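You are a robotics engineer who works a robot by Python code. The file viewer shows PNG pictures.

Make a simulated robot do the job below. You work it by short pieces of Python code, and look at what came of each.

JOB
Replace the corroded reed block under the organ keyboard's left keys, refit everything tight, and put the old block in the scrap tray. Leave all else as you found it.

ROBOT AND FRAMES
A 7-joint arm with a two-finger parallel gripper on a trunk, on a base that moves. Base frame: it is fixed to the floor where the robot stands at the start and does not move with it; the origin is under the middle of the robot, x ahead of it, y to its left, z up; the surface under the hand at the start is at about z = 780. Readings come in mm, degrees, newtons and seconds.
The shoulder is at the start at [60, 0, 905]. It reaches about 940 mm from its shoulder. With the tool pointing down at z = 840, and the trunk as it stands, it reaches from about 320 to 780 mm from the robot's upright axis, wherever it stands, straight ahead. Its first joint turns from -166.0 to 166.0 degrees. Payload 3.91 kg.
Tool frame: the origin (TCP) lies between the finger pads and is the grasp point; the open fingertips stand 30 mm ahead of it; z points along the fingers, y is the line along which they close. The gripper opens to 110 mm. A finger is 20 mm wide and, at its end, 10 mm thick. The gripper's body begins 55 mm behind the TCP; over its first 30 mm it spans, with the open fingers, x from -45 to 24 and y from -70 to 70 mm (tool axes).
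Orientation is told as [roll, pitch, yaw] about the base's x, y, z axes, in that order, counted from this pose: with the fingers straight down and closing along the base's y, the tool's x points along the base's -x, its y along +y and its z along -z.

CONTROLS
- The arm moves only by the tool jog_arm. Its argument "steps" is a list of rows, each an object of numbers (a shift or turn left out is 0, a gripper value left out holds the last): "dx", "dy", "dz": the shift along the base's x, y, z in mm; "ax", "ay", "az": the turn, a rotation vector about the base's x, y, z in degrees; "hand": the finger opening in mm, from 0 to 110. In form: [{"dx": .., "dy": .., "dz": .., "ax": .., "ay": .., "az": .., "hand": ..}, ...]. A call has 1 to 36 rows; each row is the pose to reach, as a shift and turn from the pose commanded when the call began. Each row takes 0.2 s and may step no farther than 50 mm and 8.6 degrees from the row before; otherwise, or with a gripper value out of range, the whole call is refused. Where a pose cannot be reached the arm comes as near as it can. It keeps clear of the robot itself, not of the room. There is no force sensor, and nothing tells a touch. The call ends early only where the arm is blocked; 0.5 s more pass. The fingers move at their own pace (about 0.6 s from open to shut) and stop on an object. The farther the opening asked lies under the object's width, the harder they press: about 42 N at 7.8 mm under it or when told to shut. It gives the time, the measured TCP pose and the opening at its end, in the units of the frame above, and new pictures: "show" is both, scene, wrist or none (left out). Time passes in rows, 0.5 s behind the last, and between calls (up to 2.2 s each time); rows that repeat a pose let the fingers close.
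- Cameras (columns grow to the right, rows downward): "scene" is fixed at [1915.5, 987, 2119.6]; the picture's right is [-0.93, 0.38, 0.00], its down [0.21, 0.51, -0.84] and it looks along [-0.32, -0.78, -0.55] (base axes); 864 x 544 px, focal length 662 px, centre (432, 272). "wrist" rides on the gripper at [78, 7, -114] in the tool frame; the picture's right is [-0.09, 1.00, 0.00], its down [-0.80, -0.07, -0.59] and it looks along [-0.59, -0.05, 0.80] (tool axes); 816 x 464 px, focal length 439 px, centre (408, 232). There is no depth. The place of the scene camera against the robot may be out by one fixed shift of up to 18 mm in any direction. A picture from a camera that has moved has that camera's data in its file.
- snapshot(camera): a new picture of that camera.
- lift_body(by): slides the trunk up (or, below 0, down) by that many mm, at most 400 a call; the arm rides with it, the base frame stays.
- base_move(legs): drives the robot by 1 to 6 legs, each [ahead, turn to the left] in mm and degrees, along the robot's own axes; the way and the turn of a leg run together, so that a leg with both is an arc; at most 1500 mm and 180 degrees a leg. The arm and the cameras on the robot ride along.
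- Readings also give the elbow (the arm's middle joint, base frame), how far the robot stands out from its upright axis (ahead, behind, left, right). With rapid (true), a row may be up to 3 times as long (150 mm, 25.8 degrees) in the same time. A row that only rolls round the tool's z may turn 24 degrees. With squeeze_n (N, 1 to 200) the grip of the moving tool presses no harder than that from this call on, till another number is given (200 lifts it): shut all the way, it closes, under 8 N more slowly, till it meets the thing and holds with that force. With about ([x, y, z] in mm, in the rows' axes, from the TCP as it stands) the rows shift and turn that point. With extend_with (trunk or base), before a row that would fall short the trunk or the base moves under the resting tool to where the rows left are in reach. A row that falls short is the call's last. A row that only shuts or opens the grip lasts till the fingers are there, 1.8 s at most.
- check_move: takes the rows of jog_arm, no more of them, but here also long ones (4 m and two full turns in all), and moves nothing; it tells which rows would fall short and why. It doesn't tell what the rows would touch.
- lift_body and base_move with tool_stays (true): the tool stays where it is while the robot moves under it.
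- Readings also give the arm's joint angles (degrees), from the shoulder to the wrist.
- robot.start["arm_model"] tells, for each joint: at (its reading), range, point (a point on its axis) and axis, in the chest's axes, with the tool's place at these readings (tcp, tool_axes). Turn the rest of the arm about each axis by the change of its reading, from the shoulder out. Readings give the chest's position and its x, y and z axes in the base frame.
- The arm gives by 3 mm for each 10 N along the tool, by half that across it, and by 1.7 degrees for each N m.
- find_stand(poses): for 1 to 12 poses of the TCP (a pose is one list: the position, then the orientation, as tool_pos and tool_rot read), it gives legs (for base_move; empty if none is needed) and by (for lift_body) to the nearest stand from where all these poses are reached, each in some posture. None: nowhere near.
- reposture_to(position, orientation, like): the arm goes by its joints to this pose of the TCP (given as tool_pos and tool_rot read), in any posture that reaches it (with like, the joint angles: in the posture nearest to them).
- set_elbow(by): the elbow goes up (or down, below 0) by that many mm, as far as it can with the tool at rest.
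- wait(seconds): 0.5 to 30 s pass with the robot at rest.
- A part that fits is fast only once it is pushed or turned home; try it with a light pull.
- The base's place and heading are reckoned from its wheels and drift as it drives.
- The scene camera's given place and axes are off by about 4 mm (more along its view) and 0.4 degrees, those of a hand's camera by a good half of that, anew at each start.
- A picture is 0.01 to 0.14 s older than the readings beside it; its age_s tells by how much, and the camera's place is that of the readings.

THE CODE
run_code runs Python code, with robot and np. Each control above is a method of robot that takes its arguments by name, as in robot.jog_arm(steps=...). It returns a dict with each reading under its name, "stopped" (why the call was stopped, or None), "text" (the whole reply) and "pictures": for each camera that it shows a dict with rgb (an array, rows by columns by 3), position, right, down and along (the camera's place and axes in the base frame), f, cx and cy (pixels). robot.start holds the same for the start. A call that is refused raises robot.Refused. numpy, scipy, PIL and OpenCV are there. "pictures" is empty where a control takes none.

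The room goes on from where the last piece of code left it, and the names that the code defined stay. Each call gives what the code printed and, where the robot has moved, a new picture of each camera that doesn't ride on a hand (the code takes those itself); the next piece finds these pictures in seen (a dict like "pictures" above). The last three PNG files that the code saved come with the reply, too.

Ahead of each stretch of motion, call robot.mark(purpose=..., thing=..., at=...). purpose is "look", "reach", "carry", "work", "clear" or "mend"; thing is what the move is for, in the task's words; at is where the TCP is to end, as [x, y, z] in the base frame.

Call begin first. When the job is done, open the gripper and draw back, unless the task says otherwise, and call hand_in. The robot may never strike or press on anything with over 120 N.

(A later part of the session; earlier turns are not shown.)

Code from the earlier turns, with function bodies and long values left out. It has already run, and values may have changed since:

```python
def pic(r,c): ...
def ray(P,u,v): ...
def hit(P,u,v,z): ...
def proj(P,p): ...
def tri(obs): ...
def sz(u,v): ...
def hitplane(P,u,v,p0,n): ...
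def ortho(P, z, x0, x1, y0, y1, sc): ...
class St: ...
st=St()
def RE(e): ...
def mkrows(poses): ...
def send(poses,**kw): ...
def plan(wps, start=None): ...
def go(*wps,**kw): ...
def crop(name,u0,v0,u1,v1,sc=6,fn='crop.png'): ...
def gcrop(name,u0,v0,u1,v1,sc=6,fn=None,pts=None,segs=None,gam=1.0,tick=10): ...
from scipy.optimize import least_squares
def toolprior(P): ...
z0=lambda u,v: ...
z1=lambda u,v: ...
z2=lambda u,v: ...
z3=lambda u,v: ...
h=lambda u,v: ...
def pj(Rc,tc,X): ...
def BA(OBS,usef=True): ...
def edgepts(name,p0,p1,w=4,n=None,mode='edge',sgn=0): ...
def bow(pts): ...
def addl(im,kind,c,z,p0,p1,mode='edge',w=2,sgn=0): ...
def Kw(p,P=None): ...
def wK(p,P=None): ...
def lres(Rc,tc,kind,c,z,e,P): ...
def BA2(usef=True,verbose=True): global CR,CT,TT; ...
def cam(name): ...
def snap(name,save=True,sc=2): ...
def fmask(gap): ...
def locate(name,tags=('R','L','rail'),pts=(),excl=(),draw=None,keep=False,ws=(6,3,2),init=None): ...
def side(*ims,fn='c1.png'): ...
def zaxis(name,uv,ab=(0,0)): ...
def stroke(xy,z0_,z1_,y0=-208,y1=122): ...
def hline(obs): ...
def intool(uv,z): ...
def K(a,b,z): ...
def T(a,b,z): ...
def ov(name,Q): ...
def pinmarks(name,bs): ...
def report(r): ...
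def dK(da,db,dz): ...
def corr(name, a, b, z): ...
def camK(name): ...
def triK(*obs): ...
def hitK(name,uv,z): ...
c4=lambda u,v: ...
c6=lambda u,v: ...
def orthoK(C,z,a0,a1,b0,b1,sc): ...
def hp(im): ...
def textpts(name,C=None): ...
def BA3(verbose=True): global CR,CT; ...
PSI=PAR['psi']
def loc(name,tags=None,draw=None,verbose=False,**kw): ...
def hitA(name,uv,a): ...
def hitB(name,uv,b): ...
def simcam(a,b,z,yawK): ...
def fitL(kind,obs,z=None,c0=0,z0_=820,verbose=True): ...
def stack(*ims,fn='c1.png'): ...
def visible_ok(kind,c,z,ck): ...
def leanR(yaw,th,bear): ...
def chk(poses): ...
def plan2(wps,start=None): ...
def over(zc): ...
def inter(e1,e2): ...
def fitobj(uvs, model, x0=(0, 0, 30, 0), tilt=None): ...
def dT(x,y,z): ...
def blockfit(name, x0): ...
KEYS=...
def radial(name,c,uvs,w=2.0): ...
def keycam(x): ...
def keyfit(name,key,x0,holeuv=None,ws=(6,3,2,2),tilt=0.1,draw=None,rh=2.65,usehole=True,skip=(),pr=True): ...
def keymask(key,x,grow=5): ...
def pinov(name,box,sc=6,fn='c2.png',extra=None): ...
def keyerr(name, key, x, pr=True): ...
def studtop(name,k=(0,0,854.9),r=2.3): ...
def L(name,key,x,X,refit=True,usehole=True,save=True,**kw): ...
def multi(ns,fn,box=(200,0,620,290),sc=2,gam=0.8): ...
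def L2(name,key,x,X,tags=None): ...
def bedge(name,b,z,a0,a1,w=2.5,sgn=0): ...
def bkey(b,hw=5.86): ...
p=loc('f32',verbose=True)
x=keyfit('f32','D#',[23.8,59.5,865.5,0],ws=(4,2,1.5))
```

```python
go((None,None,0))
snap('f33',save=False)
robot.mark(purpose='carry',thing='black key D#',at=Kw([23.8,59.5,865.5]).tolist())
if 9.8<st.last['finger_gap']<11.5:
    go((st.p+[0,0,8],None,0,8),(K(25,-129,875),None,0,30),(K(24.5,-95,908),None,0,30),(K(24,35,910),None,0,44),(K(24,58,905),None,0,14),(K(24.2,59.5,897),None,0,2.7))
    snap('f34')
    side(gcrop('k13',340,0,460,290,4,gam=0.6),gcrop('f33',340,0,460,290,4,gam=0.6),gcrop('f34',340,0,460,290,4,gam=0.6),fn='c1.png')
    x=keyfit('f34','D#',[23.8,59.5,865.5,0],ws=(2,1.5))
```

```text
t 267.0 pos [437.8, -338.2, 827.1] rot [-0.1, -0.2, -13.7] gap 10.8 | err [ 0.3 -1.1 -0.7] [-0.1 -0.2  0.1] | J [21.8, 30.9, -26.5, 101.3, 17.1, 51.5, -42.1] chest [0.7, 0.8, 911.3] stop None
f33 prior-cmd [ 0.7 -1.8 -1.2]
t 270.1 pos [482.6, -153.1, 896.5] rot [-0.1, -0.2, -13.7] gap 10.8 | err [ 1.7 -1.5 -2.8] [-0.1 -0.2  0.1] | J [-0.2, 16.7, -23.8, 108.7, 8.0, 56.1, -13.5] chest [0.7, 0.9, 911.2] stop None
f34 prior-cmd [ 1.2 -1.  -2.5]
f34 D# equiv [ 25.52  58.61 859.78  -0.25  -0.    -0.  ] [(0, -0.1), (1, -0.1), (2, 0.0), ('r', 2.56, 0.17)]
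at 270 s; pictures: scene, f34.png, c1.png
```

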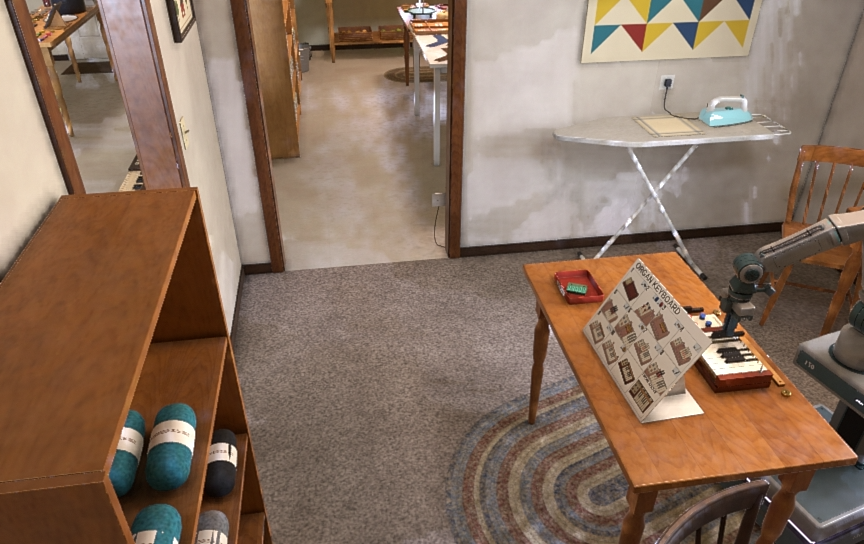

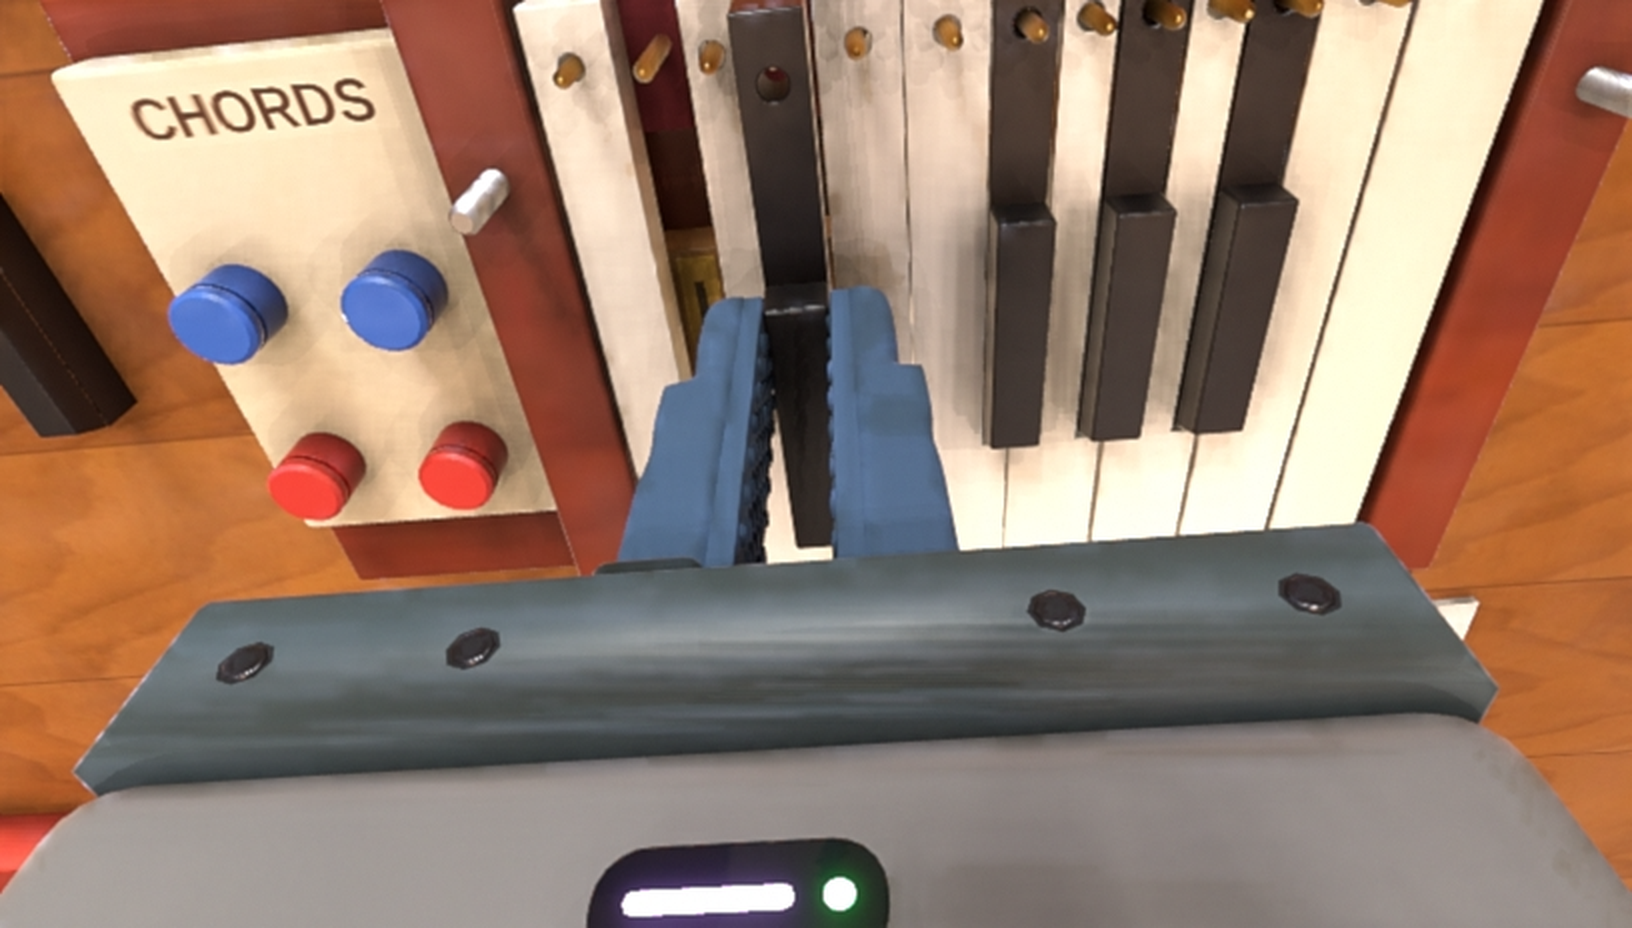

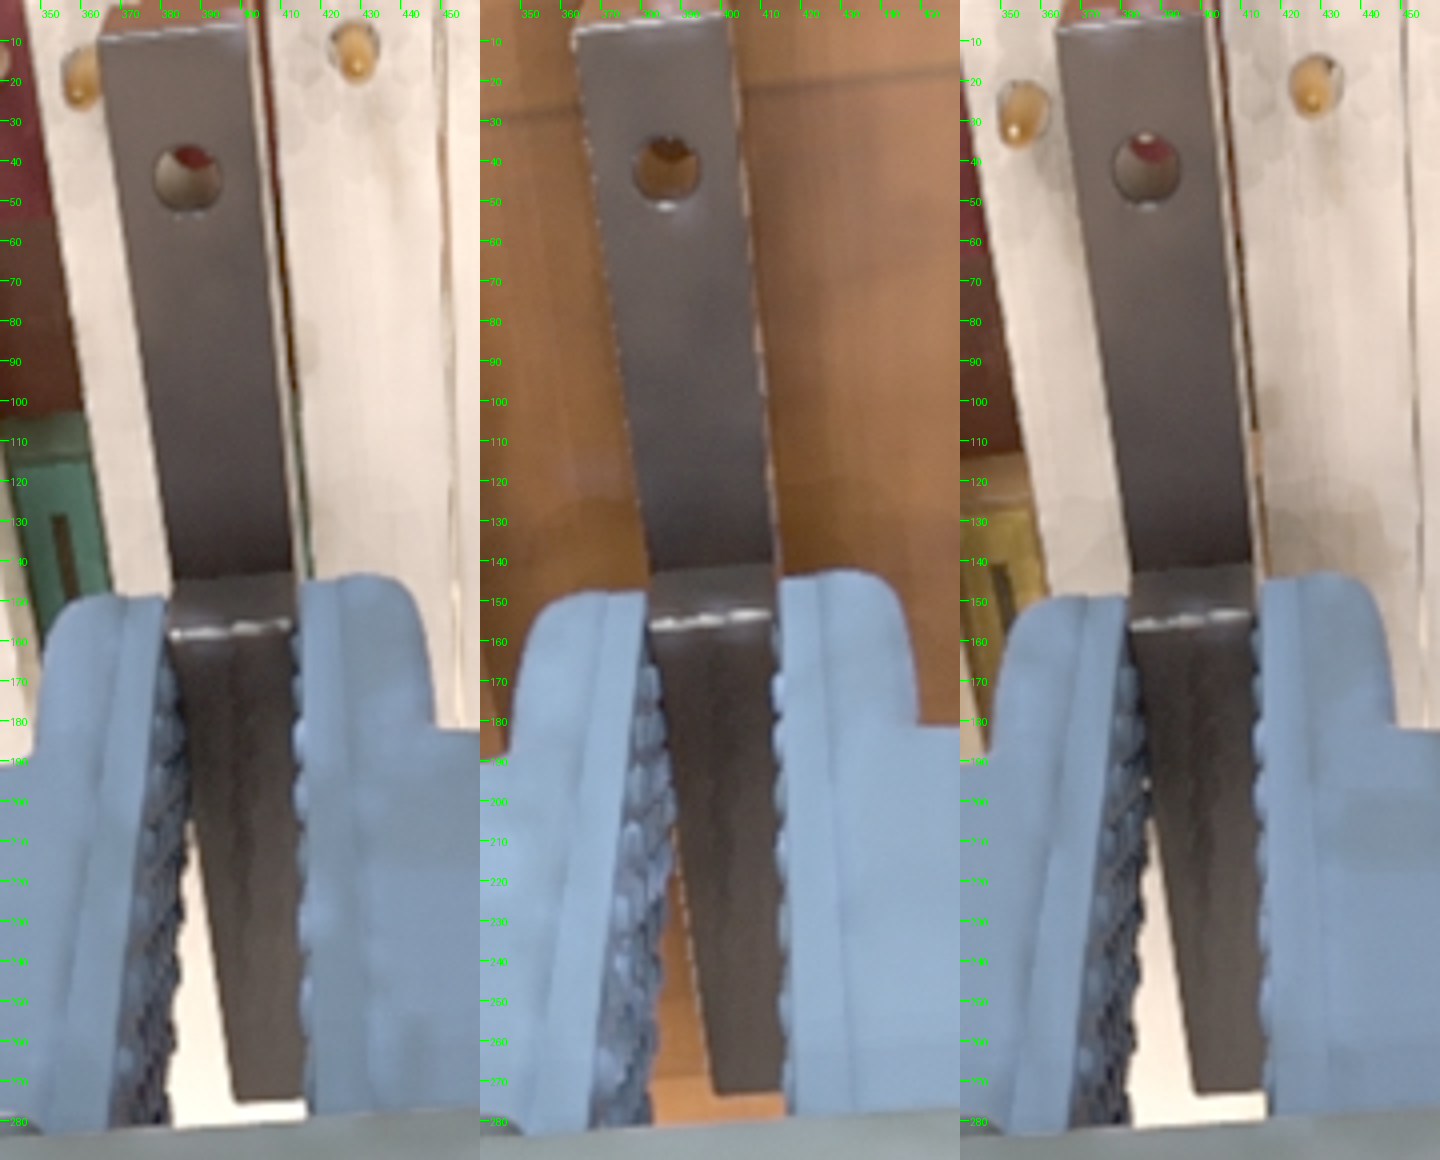

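```python
def bfit(name,key,hole0=(386.8,43.5),vf=274.3):
    b=KEYS[key]['hole'][1]
    e=edgepts(name,(402,vf+.2),(412,vf-.4),w=3,n=4);fv=e.mean(0)
    l=np.vstack([edgepts(name,(366,18),(381.3,134),w=2.5),edgepts(name,(391,222),(397.5,268),w=2.5)])
    nl=len(edgepts(name,(366,18),(381.3,134),w=2.5))
    th=np.linspace(0,2*np.pi,24,endpoint=False);c=np.array(hole0,float);ring=np.c_[8.5*np.cos(th),8.4*np.sin(th)];nn=ring/np.linalg.norm(ring,axis=1)[:,None]
    for w in(3,2,1.5):
        q=radial(name,c,c+ring,w=w);s=least_squares(lambda u:np.linalg.norm(q-u[:2],axis=1)-u[2],[*c,8.4],loss='cauchy',f_scale=0.3);c=s.x[:2]
    def res(x):
        Rc,tc=keycam(np.r_[x,0,0]);r=[(pj(Rc,tc,[-20,b,832.3])[0]-c)/0.3]
        for A,B,pts,w in(([69.6,b-4,842.75],[69.6,b+4,842.75],e,1),([-29,b-5.86,832.3],[10,b-5.86,832.3],l[:nl],.4),([25,b-5.75,842.75],[67,b-5.75,842.75],l[nl:],.5)):
            uv=pj(Rc,tc,[A,B]);t=uv[1]-uv[0];t/=np.linalg.norm(t);r.append(w*((pts-uv[0])@[-t[1],t[0]])/0.3)
        return np.concatenate(r)
    x=least_squares(res,[24,b,865.5,0],loss='cauchy').x
    print(name,'hole',c.round(2),'front',fv.round(2),'equiv',x.round(2));return np.r_[x,0,0]
bfit('k13','D#');bfit('k6','C#');xB=bfit('f34','D#')
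XK=[np.array([[355,0],[410,0],[422,150],[422,290],[378,290],[372,150]],float)]
d=L2('f34','D#',xB,XK)
```

```text
k13 hole [387.48  44.9 ] front [407.09 275.73] equiv [ 23.37  59.35 865.96  -0.07]
k6 hole [387.57  44.28] front [407.09 275.64] equiv [ 23.59  35.76 865.76   0.13]
f34 hole [387.12  42.65] front [406.97 273.75] equiv [ 23.9   59.36 866.61  -0.18]
f34 K [ 23.49  60.3  897.22] tilt [-0.04 -0.17] yawK 0.14 |  vs prior [-1.02 -0.05  0.45  0.05 -0.02  0.01] sd [0.15 0.1  0.07] | vs cmd [ 0.2  -1.05 -2.08] txt 3
    [('g7', -0.0), ('g4', -0.6), ('g5', 0.1), ('g6', -0.0), ('bpl', 0.0), ('bpl', -0.1), ('apf', 0.0), ('bco', 0.1), ('akf', 0.1), ('akf', -0.0), ('akf', 0.0), ('kF', -0.0), ('kG', 0.1), ('kA', 0.1), ('bFr', -0.4), ('afb', -0.7)]
D# rear err [-0.26  0.66 30.47] front err [-0.27  1.4  30.87] yaw err 0.32
at 270 s; pictures: none, as the robot has not moved
```

```python
p0=st.p.copy()
go((p0+dK(0.2,-0.6,-2),st.e[2]-0.15,0,2.2),(p0+dK(0.2,-0.6,-13.5),None,0,3))
snap('f35');x=bfit('f35','D#');d=L2('f35','D#',xB,XK)
```

```text
t 271.4 pos [483.1, -153.7, 883.4] rot [-0.1, -0.2, -13.6] gap 10.8 | err [ 2.2 -1.4 -2.4] [-0.1 -0.2  0.3] | J [0.3, 17.8, -23.5, 109.7, 8.6, 54.1, -14.2] chest [0.7, 0.9, 911.2] stop None
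f35 prior-cmd [ 1.5 -1.7 -2.9]
f35 hole [386.5   42.69] front [406.98 273.79] equiv [ 23.9   59.36 866.59  -0.21]
f35 K [ 23.94  59.21 883.6 ] tilt [-0.09 -0.19] yawK 0.14 |  vs prior [-1.2   0.11  0.72  0.03 -0.02  0.02] sd [0.13 0.09 0.07] | vs cmd [ 0.33 -1.59 -2.2 ] txt 3
    [('g7', -0.1), ('bpl', -0.0), ('bpl', -0.1), ('apf', 0.0), ('bco', 0.1), ('akf', -0.0), ('akf', -0.1), ('akf', 0.0), ('kF', -0.0), ('kG', 0.1), ('kA', 0.1), ('bFr', -0.3), ('afb', 0.8)]
D# rear err [ 0.2  -0.47 16.84] front err [ 0.2   0.27 17.28] yaw err 0.32
at 271 s; pictures: scene, f35.png
```

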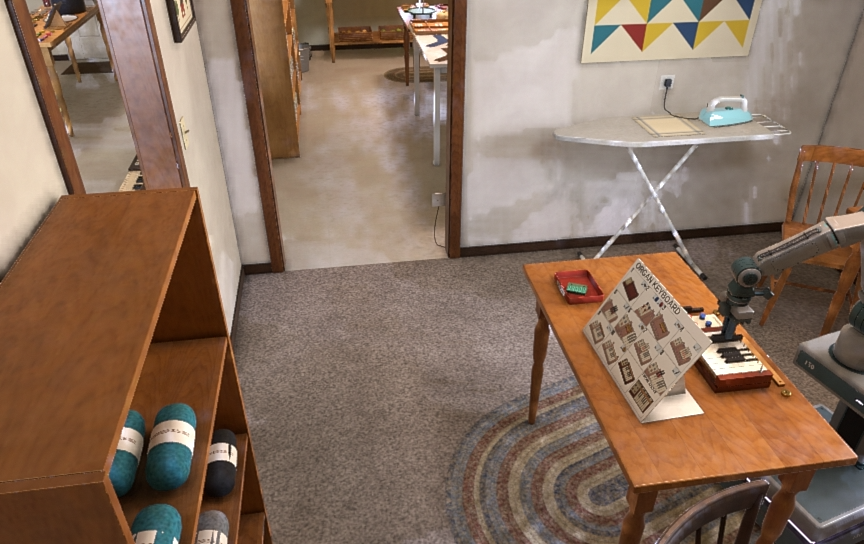

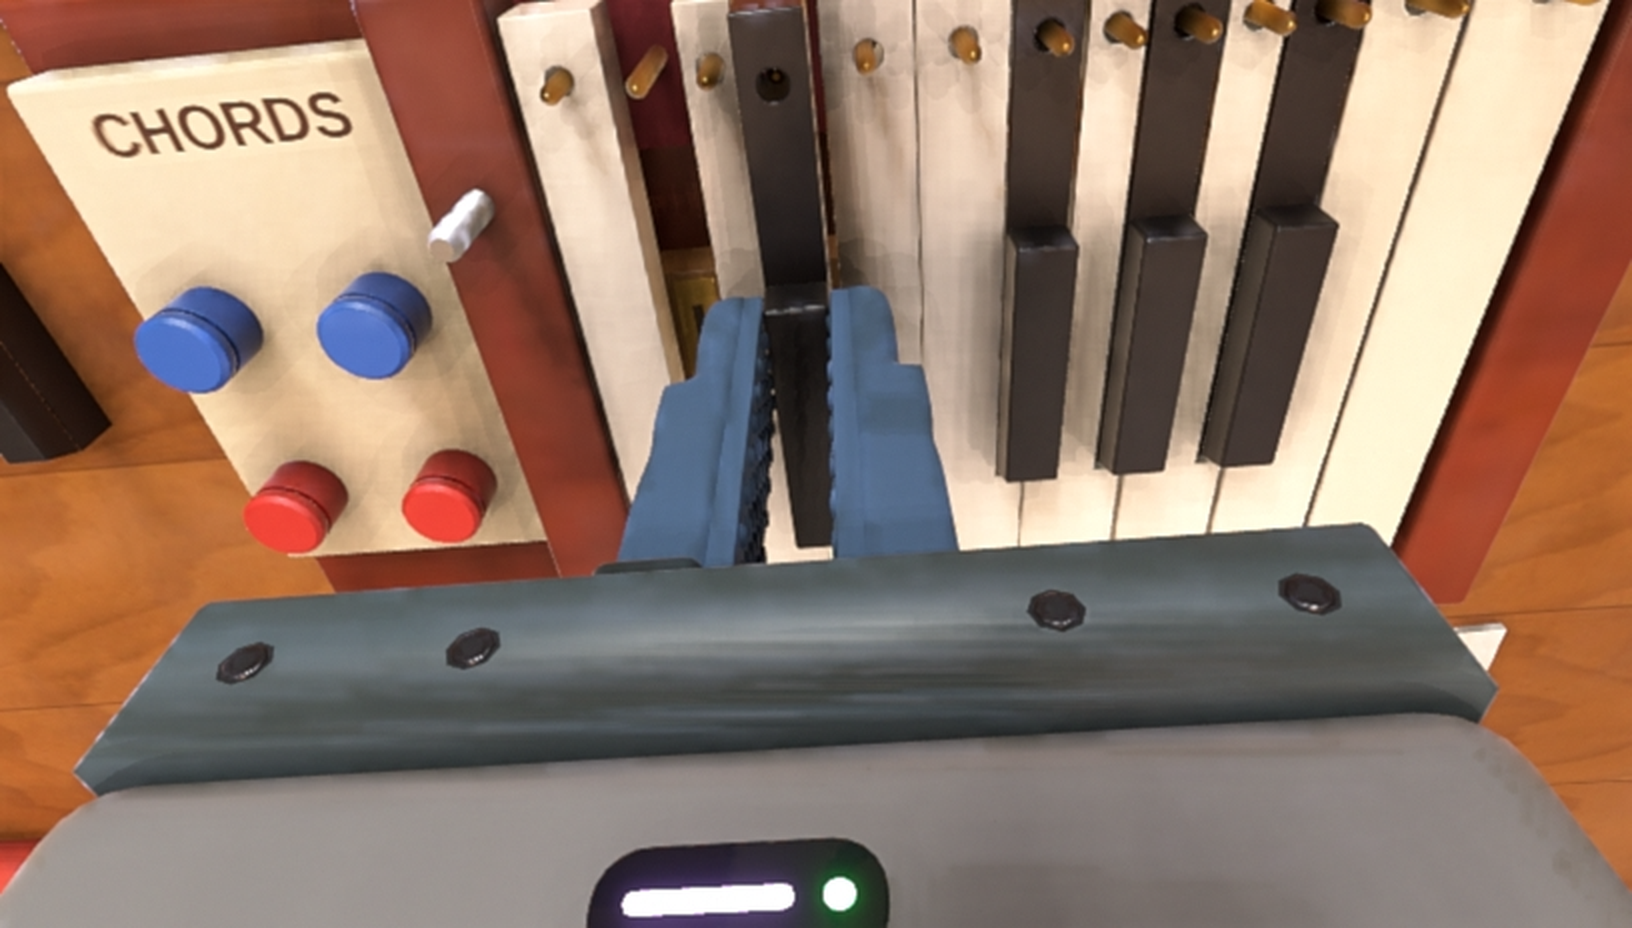

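```python
p0=st.p.copy()
go((p0+dK(-0.1,0.3,-8),None,0,2.7))
snap('f36',save=False);x=bfit('f36','D#');d=L2('f36','D#',xB,XK)
if d[0,2]<10.5 and abs(x[2]-xB[2])<0.7:
    robot.mark(purpose='work',thing='black key D#',at=Kw([23.9,59.45,866.3]).tolist())
    go((st.p+dK(0,0,-d[0,2]-2),None,0,3))
    snap('f37');x=bfit('f37','D#');d=L2('f37','D#',xB,XK)
```

```text
t 272.3 pos [482.8, -153.4, 875.2] rot [-0.1, -0.2, -13.6] gap 10.8 | err [ 1.9 -1.4 -2.6] [-0.1 -0.2  0.3] | J [0.4, 18.4, -23.3, 110.2, 9.0, 52.9, -14.4] chest [0.8, 0.9, 911.2] stop None
f36 prior-cmd [ 2.1 -1.2 -3.4]
f36 hole [386.41  42.51] front [406.98 273.79] equiv [ 23.98  59.34 866.51  -0.29]
f36 K [ 24.1   59.86 875.51] tilt [-0.09 -0.21] yawK 0.14 |  vs prior [-1.45 -0.13  1.08 -0.02 -0.02  0.03] sd [0.12 0.08 0.06] | vs cmd [ 0.66 -1.32 -2.29] txt 3
    [('g7', -0.1), ('bpl', -0.1), ('bpl', 0.0), ('bco', 0.1), ('akf', -0.0), ('akf', -0.0), ('akf', -0.1), ('kF', -0.0), ('kG', 0.1), ('kA', 0.1), ('bFr', -0.2), ('afb', 0.5)]
D# rear err [0.38 0.17 8.73] front err [0.38 0.92 9.22] yaw err 0.33
t 273.4 pos [482.2, -152.8, 867.2] rot [-0.1, -0.1, -13.6] gap 10.8 | err [ 1.3 -0.8  0.1] [-0.1 -0.1  0.3] | J [-1.2, 19.6, -25.5, 110.9, 10.5, 51.6, -15.8] chest [-2.4, 0.3, 912.6] stop None
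f37 prior-cmd [ 0.9 -1.1 -0.7]
f37 hole [386.11  43.66] front [406.98 273.83] equiv [ 23.51  59.38 867.01  -0.23]
f37 K [ 23.71  59.7  866.52] tilt [-0.15 -0.15] yawK 0.19 |  vs prior [-0.7  -0.3   0.18 -0.06 -0.02  0.06] sd [0.13 0.08 0.07] | vs cmd [ 0.24 -1.37 -0.55] txt 3
    [('g7', -0.0), ('bpl', -0.1), ('bpl', -0.0), ('bco', 0.0), ('kF', -0.0), ('kG', 0.1), ('kA', 0.0), ('bFr', -0.2), ('afb', 0.2)]
D# rear err [-0.07 -0.06 -0.21] front err [-0.07  0.79  0.14] yaw err 0.37
at 273 s; pictures: scene, f37.png
```

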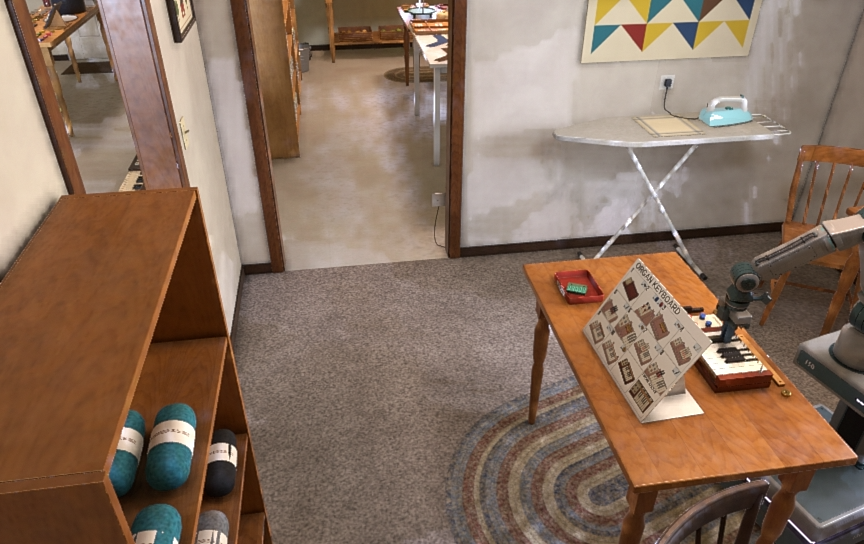

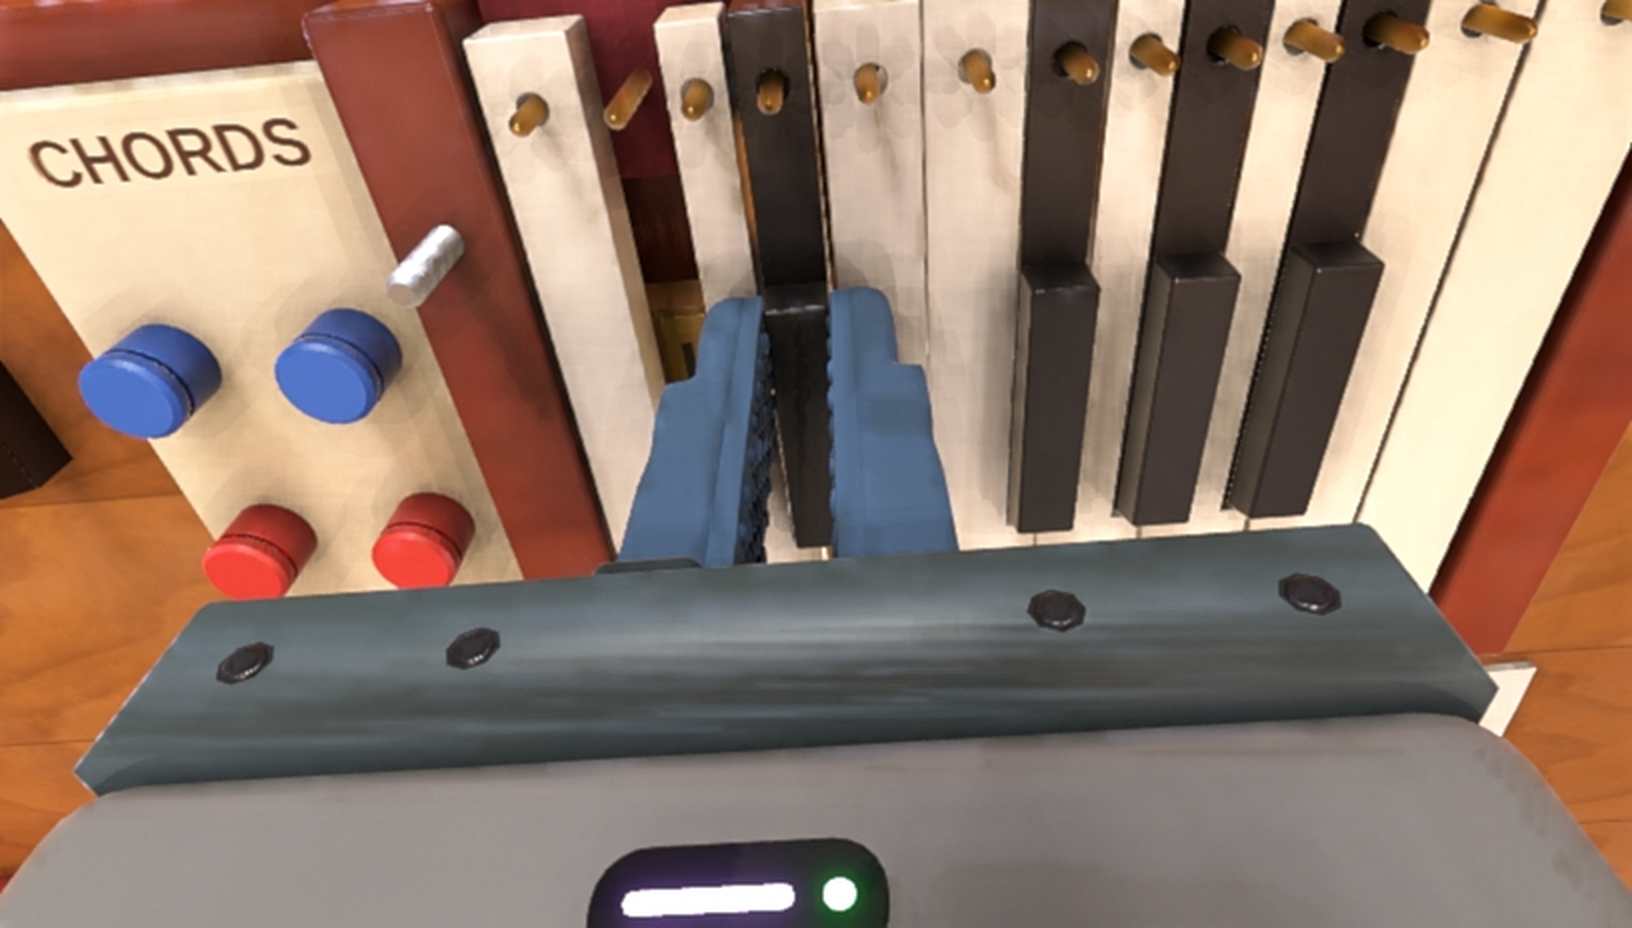

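```python
robot.mark(purpose='clear',thing='black key D#',at=Kw([24,55,895]).tolist())
p0=st.p.copy()
go((p0+[0,0,1.5],None,18,3),(None,None,18),(p0+[0,0,14],None,20,13),(K(25,50,896),PSI,20,20))
snap('f38',save=False)
robot.mark(purpose='reach',thing='black key C#',at=Kw([24.8,-161.4,826.3]).tolist())
go((K(25,-115,892),PSI,20,44),(K(25,-157,868),None,20,26),(K(25.2,-161.3,850),None,20,18),(K(25.2,-161.3,842),None,20,4))
snap('f39');p=loc('f39',verbose=True)
x=keyfit('f39','C#',[p[0]-1,p[1]+197,p[2]+39.8,0],ws=(4,2,1.5),draw='c1.png')
```

```text
t 274.8 pos [479.1, -162.1, 894.9] rot [-0.1, 0.0, -13.7] gap 19.3 | err [-0.3 -1.  -3.4] [-0.1  0.   0.1] | J [-0.9, 17.3, -26.2, 108.5, 9.0, 56.1, -15.6] chest [-2.1, 0.1, 912.4] stop None
f38 prior-cmd [-0.1 -0.9 -2.7]
t 277.0 pos [429.6, -367.2, 843.5] rot [-0.1, 0.0, -13.7] gap 19.3 | err [ 0.4 -0.9 -0.8] [-0.1  0.   0.1] | J [25.1, 31.5, -26.6, 97.4, 16.4, 55.0, -44.2] chest [-2.1, -0.0, 912.4] stop None
f39 prior-cmd [ 0.2 -1.1 -1.8]
f39 K [  25.24 -158.63  841.91] tilt [-0.1   0.09] yawK 0.07 |  vs prior [ 1.14  1.64 -0.57 -0.02  0.06  0.  ] sd [0.31 0.28 0.56] | vs cmd [ 1.38  0.59 -2.39] txt 2
    [('acf', 0.1)]
f39 C# equiv [ 24.24  37.62 882.52  -0.07   0.    -0.  ] [(0, 0.1), (1, -0.3), (2, 0.1), (2, -0.1), (3, 0.1), (4, 0.1), ('r', 2.61, 0.17)]
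at 277 s; pictures: scene, f39.png, c1.png
```

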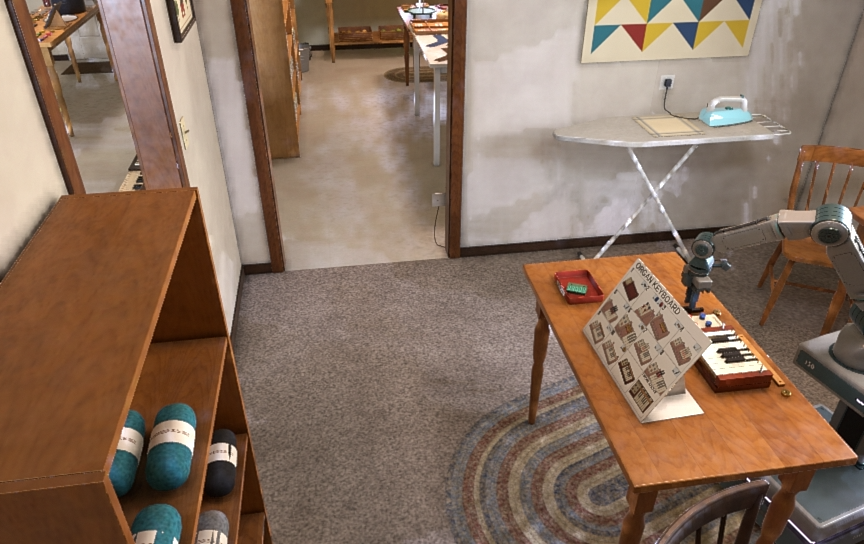

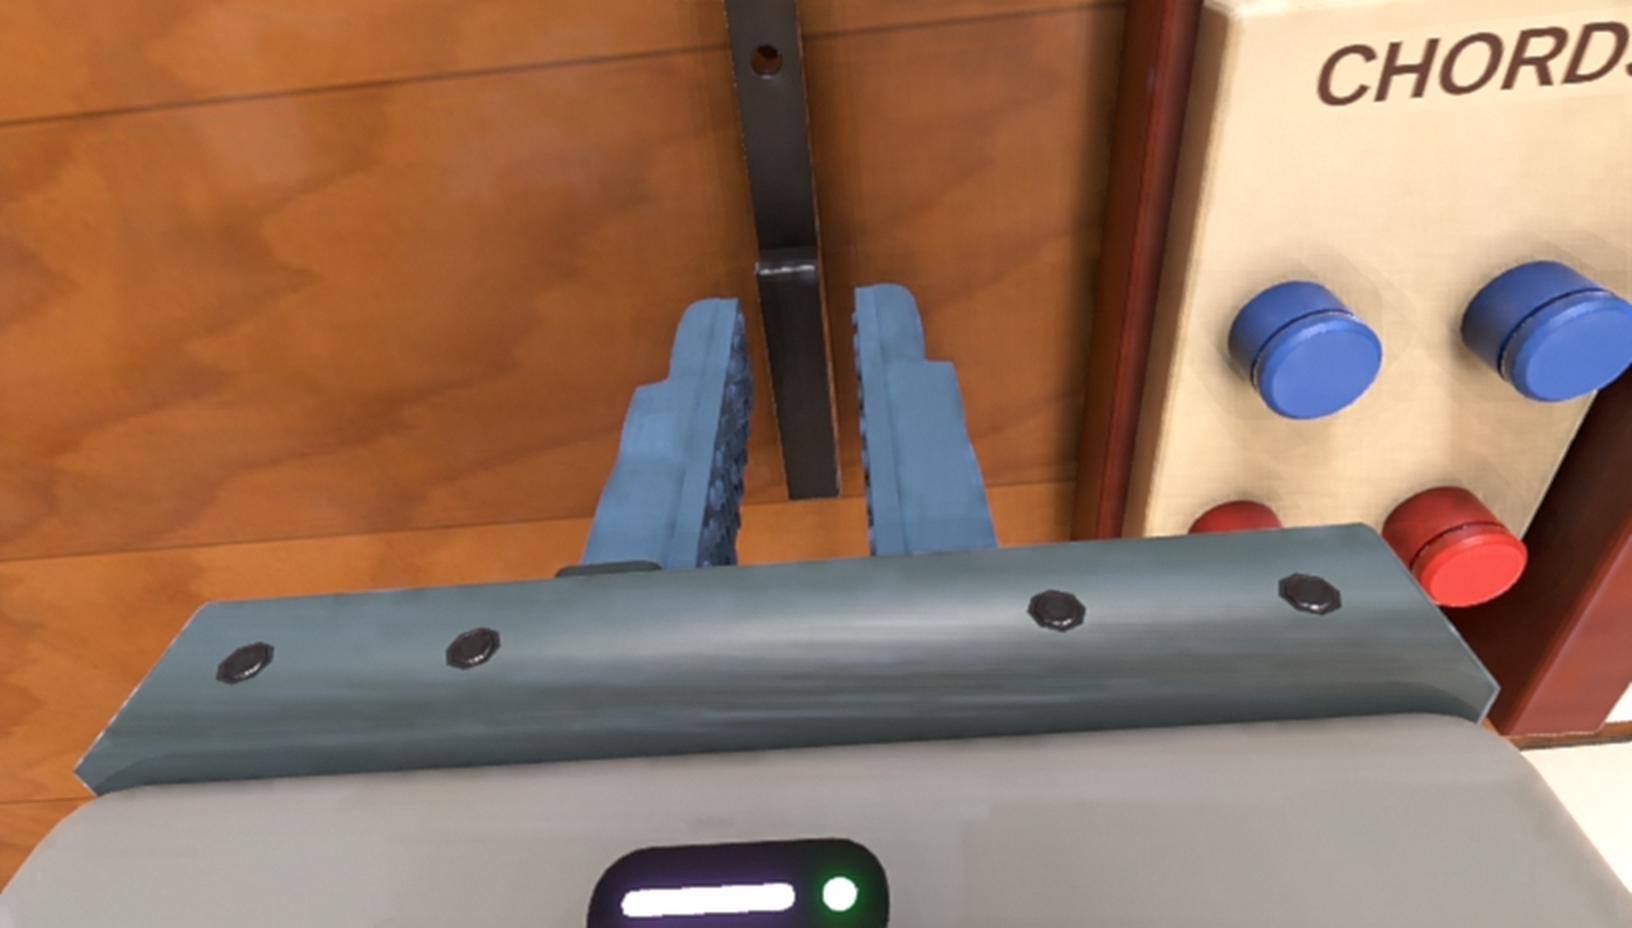

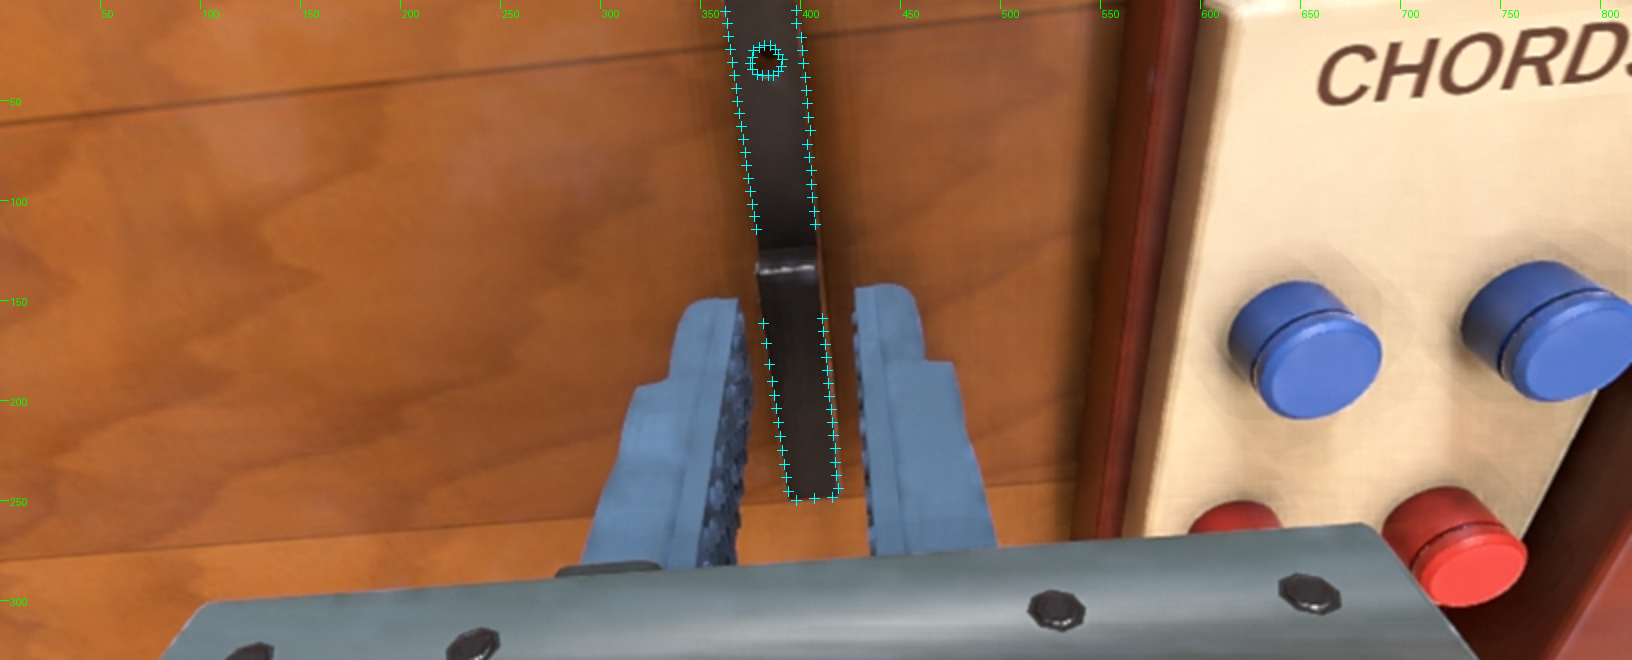

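```python
go((st.p+dK(-0.4,-1.6,865.7-882.5),None,18,4.2))
snap('f40');p=loc('f40',verbose=True);x=bfit('f40','C#')
```

```text
t 278.5 pos [430.2, -369.5, 826.0] rot [-0.2, 0.0, -13.7] gap 18.5 | err [ 1.8 -1.7 -1.5] [-0.2  0.   0.1] | J [26.0, 32.9, -25.9, 98.1, 17.2, 52.9, -45.1] chest [-2.1, -0.0, 912.4] stop None
f40 prior-cmd [ 1.1 -2.2 -1.8]
f40 K [  24.59 -162.05  826.11] tilt [-0.17  0.04] yawK 0.08 |  vs prior [-0.38  1.11  0.42  0.01  0.    0.  ] sd [0.66 0.69 1.21] | vs cmd [ 0.7  -1.13 -1.39] txt 1
    []
f40 hole [390.23  42.82] front [407.05 275.02] equiv [ 23.95  34.71 865.76  -0.09]
at 278 s; pictures: scene, f40.png
```

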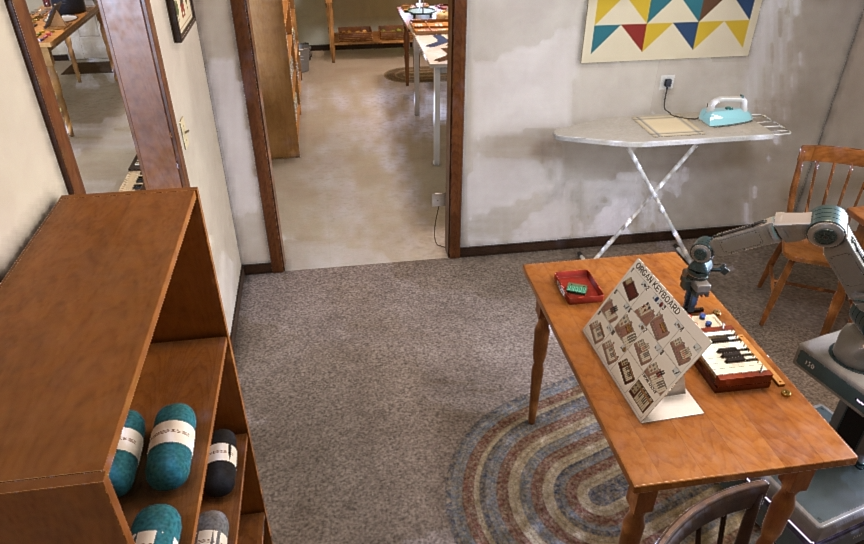

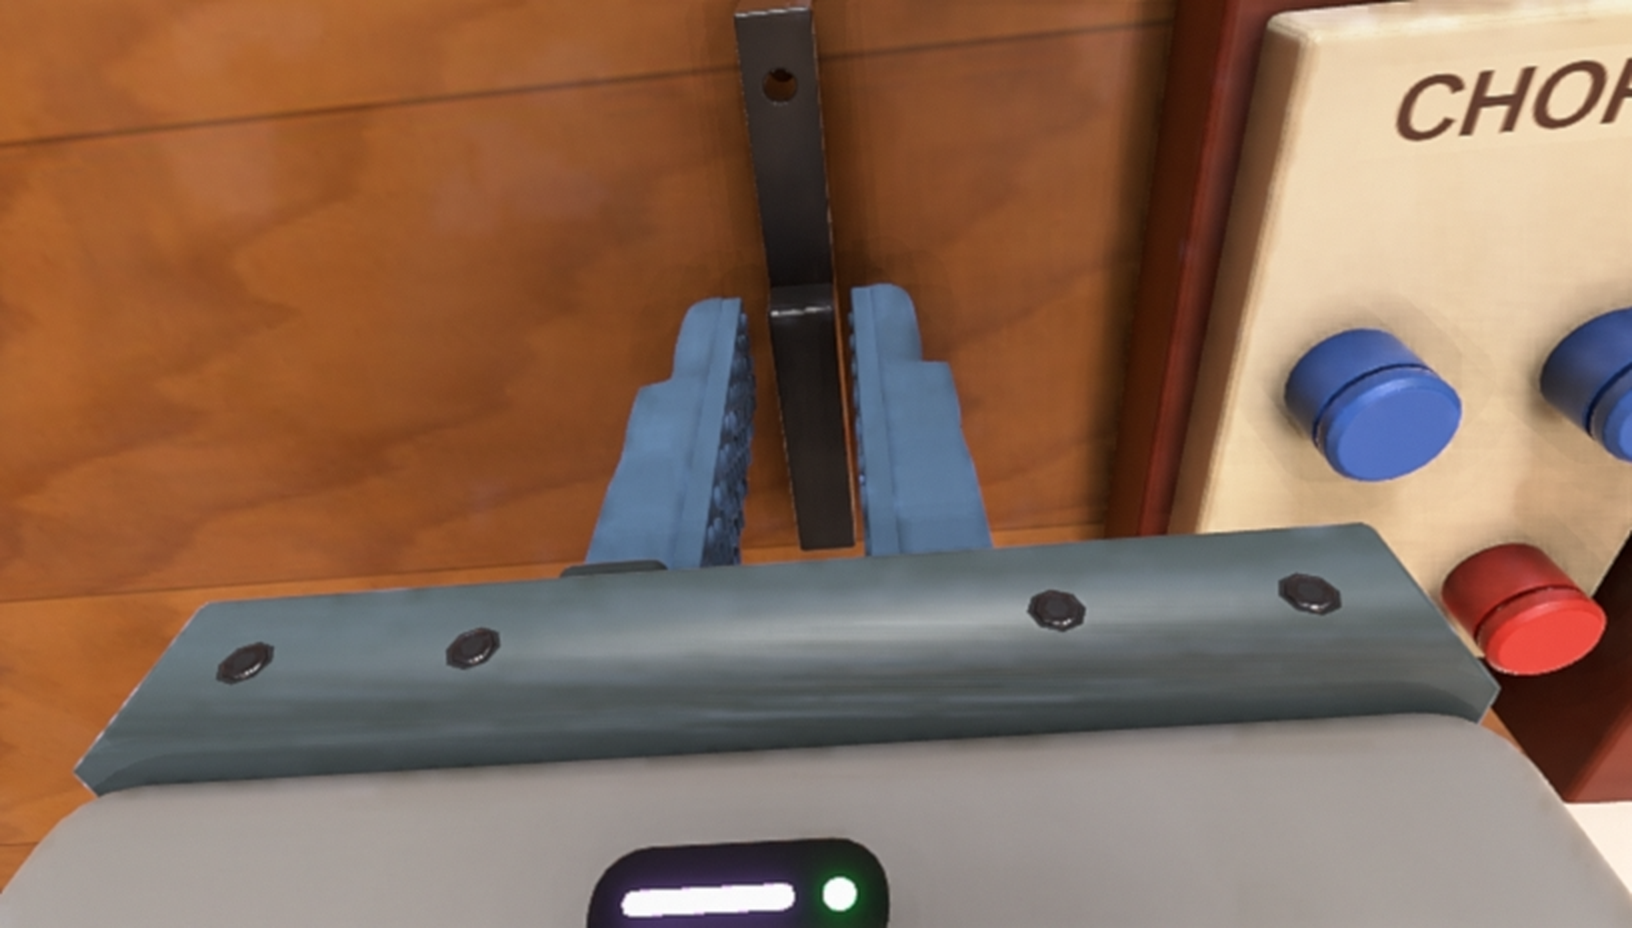

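```python
go((st.p+dK(0,0.7,0),None,18,2),(None,None,0))
snap('f41',save=False)
robot.mark(purpose='carry',thing='black key C#',at=Kw([23.9,35.7,865.7]).tolist())
if 9.8<st.last['finger_gap']<11.5:
    go((st.p+[0,0,8],None,0,8),(K(25,-158,875),None,0,30),(K(24.5,-115,908),None,0,30),(K(24,12,910),None,0,44),(K(24.2,34,905),None,0,14),(K(24.4,35.2,897),None,0,2.7))
    snap('f42');xB=bfit('f42','C#');d=L2('f42','C#',xB,XK)
    for nm,b,z,a0,a1 in[('C left',12.3,832.3,-12,60),('D left',42.3,832.3,-12,10)]: print(nm,bedge('f38',b,z,a0,a1) if loc('f38') is not None else 0)
```

```text
t 279.1 pos [430.1, -369.0, 825.2] rot [-0.2, 0.0, -13.7] gap 10.9 | err [ 1.5 -1.9 -2.3] [-0.2  0.   0.1] | J [25.8, 33.0, -25.9, 98.1, 17.2, 52.9, -44.9] chest [-2.1, -0.0, 912.4] stop None
f41 prior-cmd [ 1.7 -2.1 -2.3]
t 282.0 pos [477.7, -176.1, 896.8] rot [-0.2, 0.0, -13.7] gap 10.9 | err [ 2.4 -0.8 -2.5] [-0.2  0.   0.1] | J [1.6, 17.6, -25.6, 107.9, 8.8, 56.5, -17.3] chest [-2.0, 0.1, 912.3] stop None
f42 prior-cmd [ 2.  -1.7 -2. ]
f42 hole [385.98  41.03] front [407.   274.13] equiv [ 24.65  35.77 865.55  -0.28]
f42 K [ 24.22  35.52 897.24] tilt [-0.13  0.04] yawK 0.12 |  vs prior [-1.4   0.09 -0.01  0.03 -0.06  0.02] sd [0.14 0.11 0.06] | vs cmd [ 0.6  -1.64 -2.06] txt 3
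    [('g7', -0.0), ('g4', -0.5), ('g5', 0.1), ('g6', -0.0), ('bpl', -0.0), ('bpl', -0.0), ('apf', 0.0), ('bco', 0.1), ('akf', -0.0), ('akf', 0.0), ('akf', 0.0), ('kF', 0.1), ('kG', 0.1), ('kA', 0.1), ('bFr', -0.5), ('afb', 0.0)]
C# rear err [-0.47 -0.67 31.73] front err [-0.47  0.27 31.63] yaw err 0.41
f38 K [ 23.48  51.23 895.99] tilt [-0.1  -0.01] yawK 0.14 |  vs prior [-0.38  0.43  0.36  0.01 -0.05  0.05] sd [0.14 0.1  0.07] | vs cmd [-0.48 -0.44 -2.31] txt 3
C left (array([12.08, 12.02]), np.float64(0.23))
f38 K [ 23.48  51.23 895.99] tilt [-0.1  -0.01] yawK 0.14 |  vs prior [-0.38  0.43  0.36  0.01 -0.05  0.05] sd [0.14 0.1  0.07] | vs cmd [-0.48 -0.44 -2.31] txt 3
D left (array([42.06, 42.14]), np.float64(0.06))
at 282 s; pictures: scene, f42.png
```

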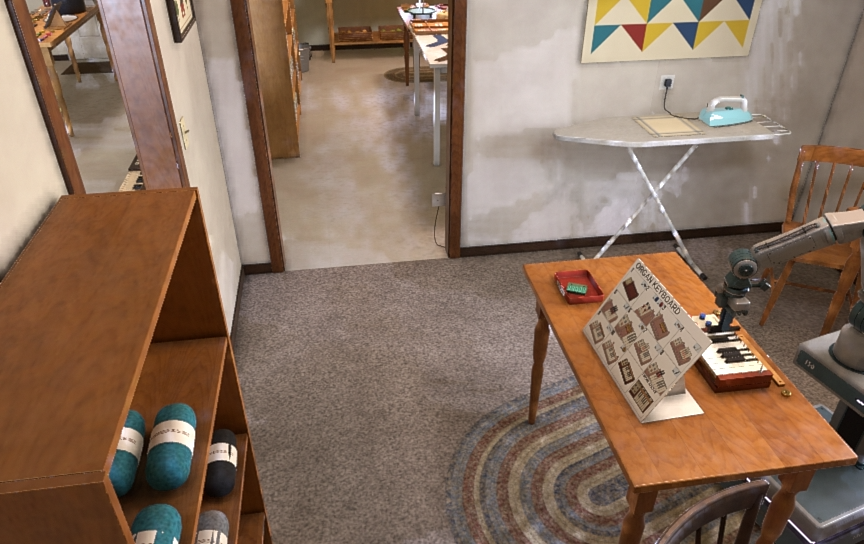

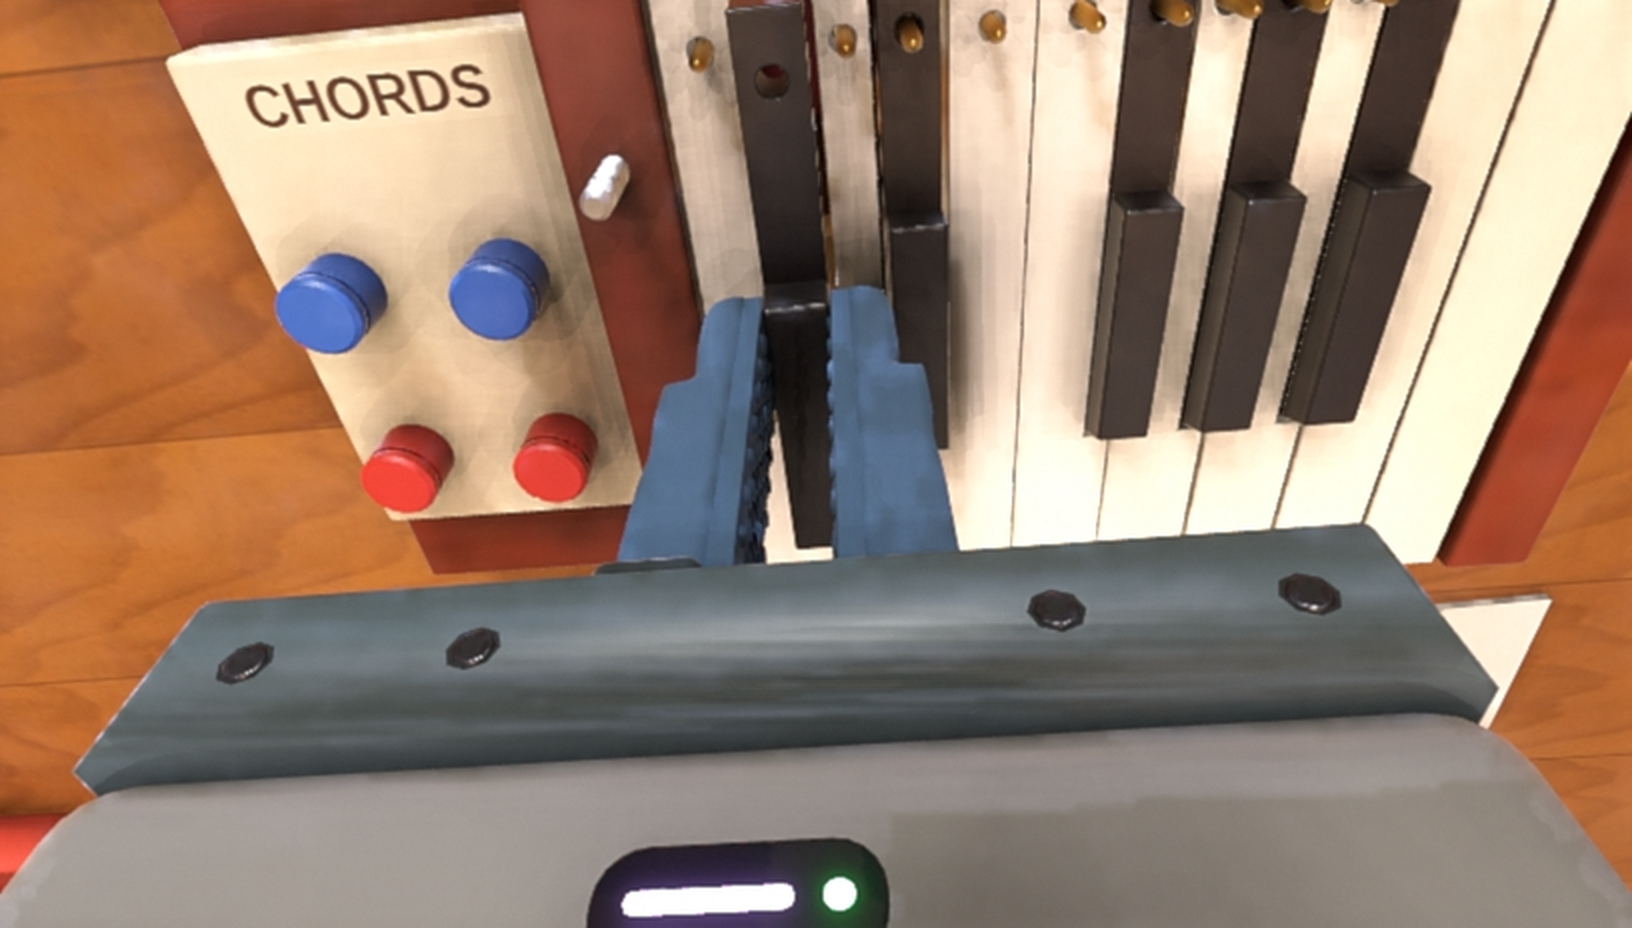

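```python
p0=st.p.copy()
go((p0+dK(0.2,0,-3),st.e[2]-0.35,0,3.1),(p0+dK(0.2,0,-14.8),None,0,3))
snap('f43');x=bfit('f43','C#');d=L2('f43','C#',xB,XK)
```

```text
t 283.3 pos [477.7, -177.2, 881.5] rot [-0.1, 0.0, -14.2] gap 10.9 | err [ 2.2 -1.9 -3. ] [-0.1  0.  -0.1] | J [1.9, 18.7, -25.3, 109.1, 9.5, 54.3, -17.4] chest [-2.1, 0.1, 912.3] stop None
f43 prior-cmd [ 1.4 -2.3 -2.5]
f43 hole [386.16  41.16] front [407.   274.16] equiv [ 24.6   35.77 865.58  -0.28]
f43 K [ 24.12  35.53 882.33] tilt [-0.14 -0.03] yawK -0.41 |  vs prior [-1.12  0.76  0.33  0.04 -0.07  0.03] sd [0.13 0.09 0.05] | vs cmd [ 0.31 -1.56 -2.17] txt 3
    [('g7', -0.1), ('bpl', -0.0), ('bpl', -0.0), ('apf', 0.1), ('bco', 0.1), ('akf', 0.0), ('akf', -0.1), ('akf', -0.1), ('kF', 0.1), ('kG', 0.1), ('kA', 0.0), ('bFr', -0.5), ('afb', 0.4)]
C# rear err [-0.5  -0.25 16.76] front err [-0.5  -0.54 16.83] yaw err -0.13
at 283 s; pictures: scene, f43.png
```

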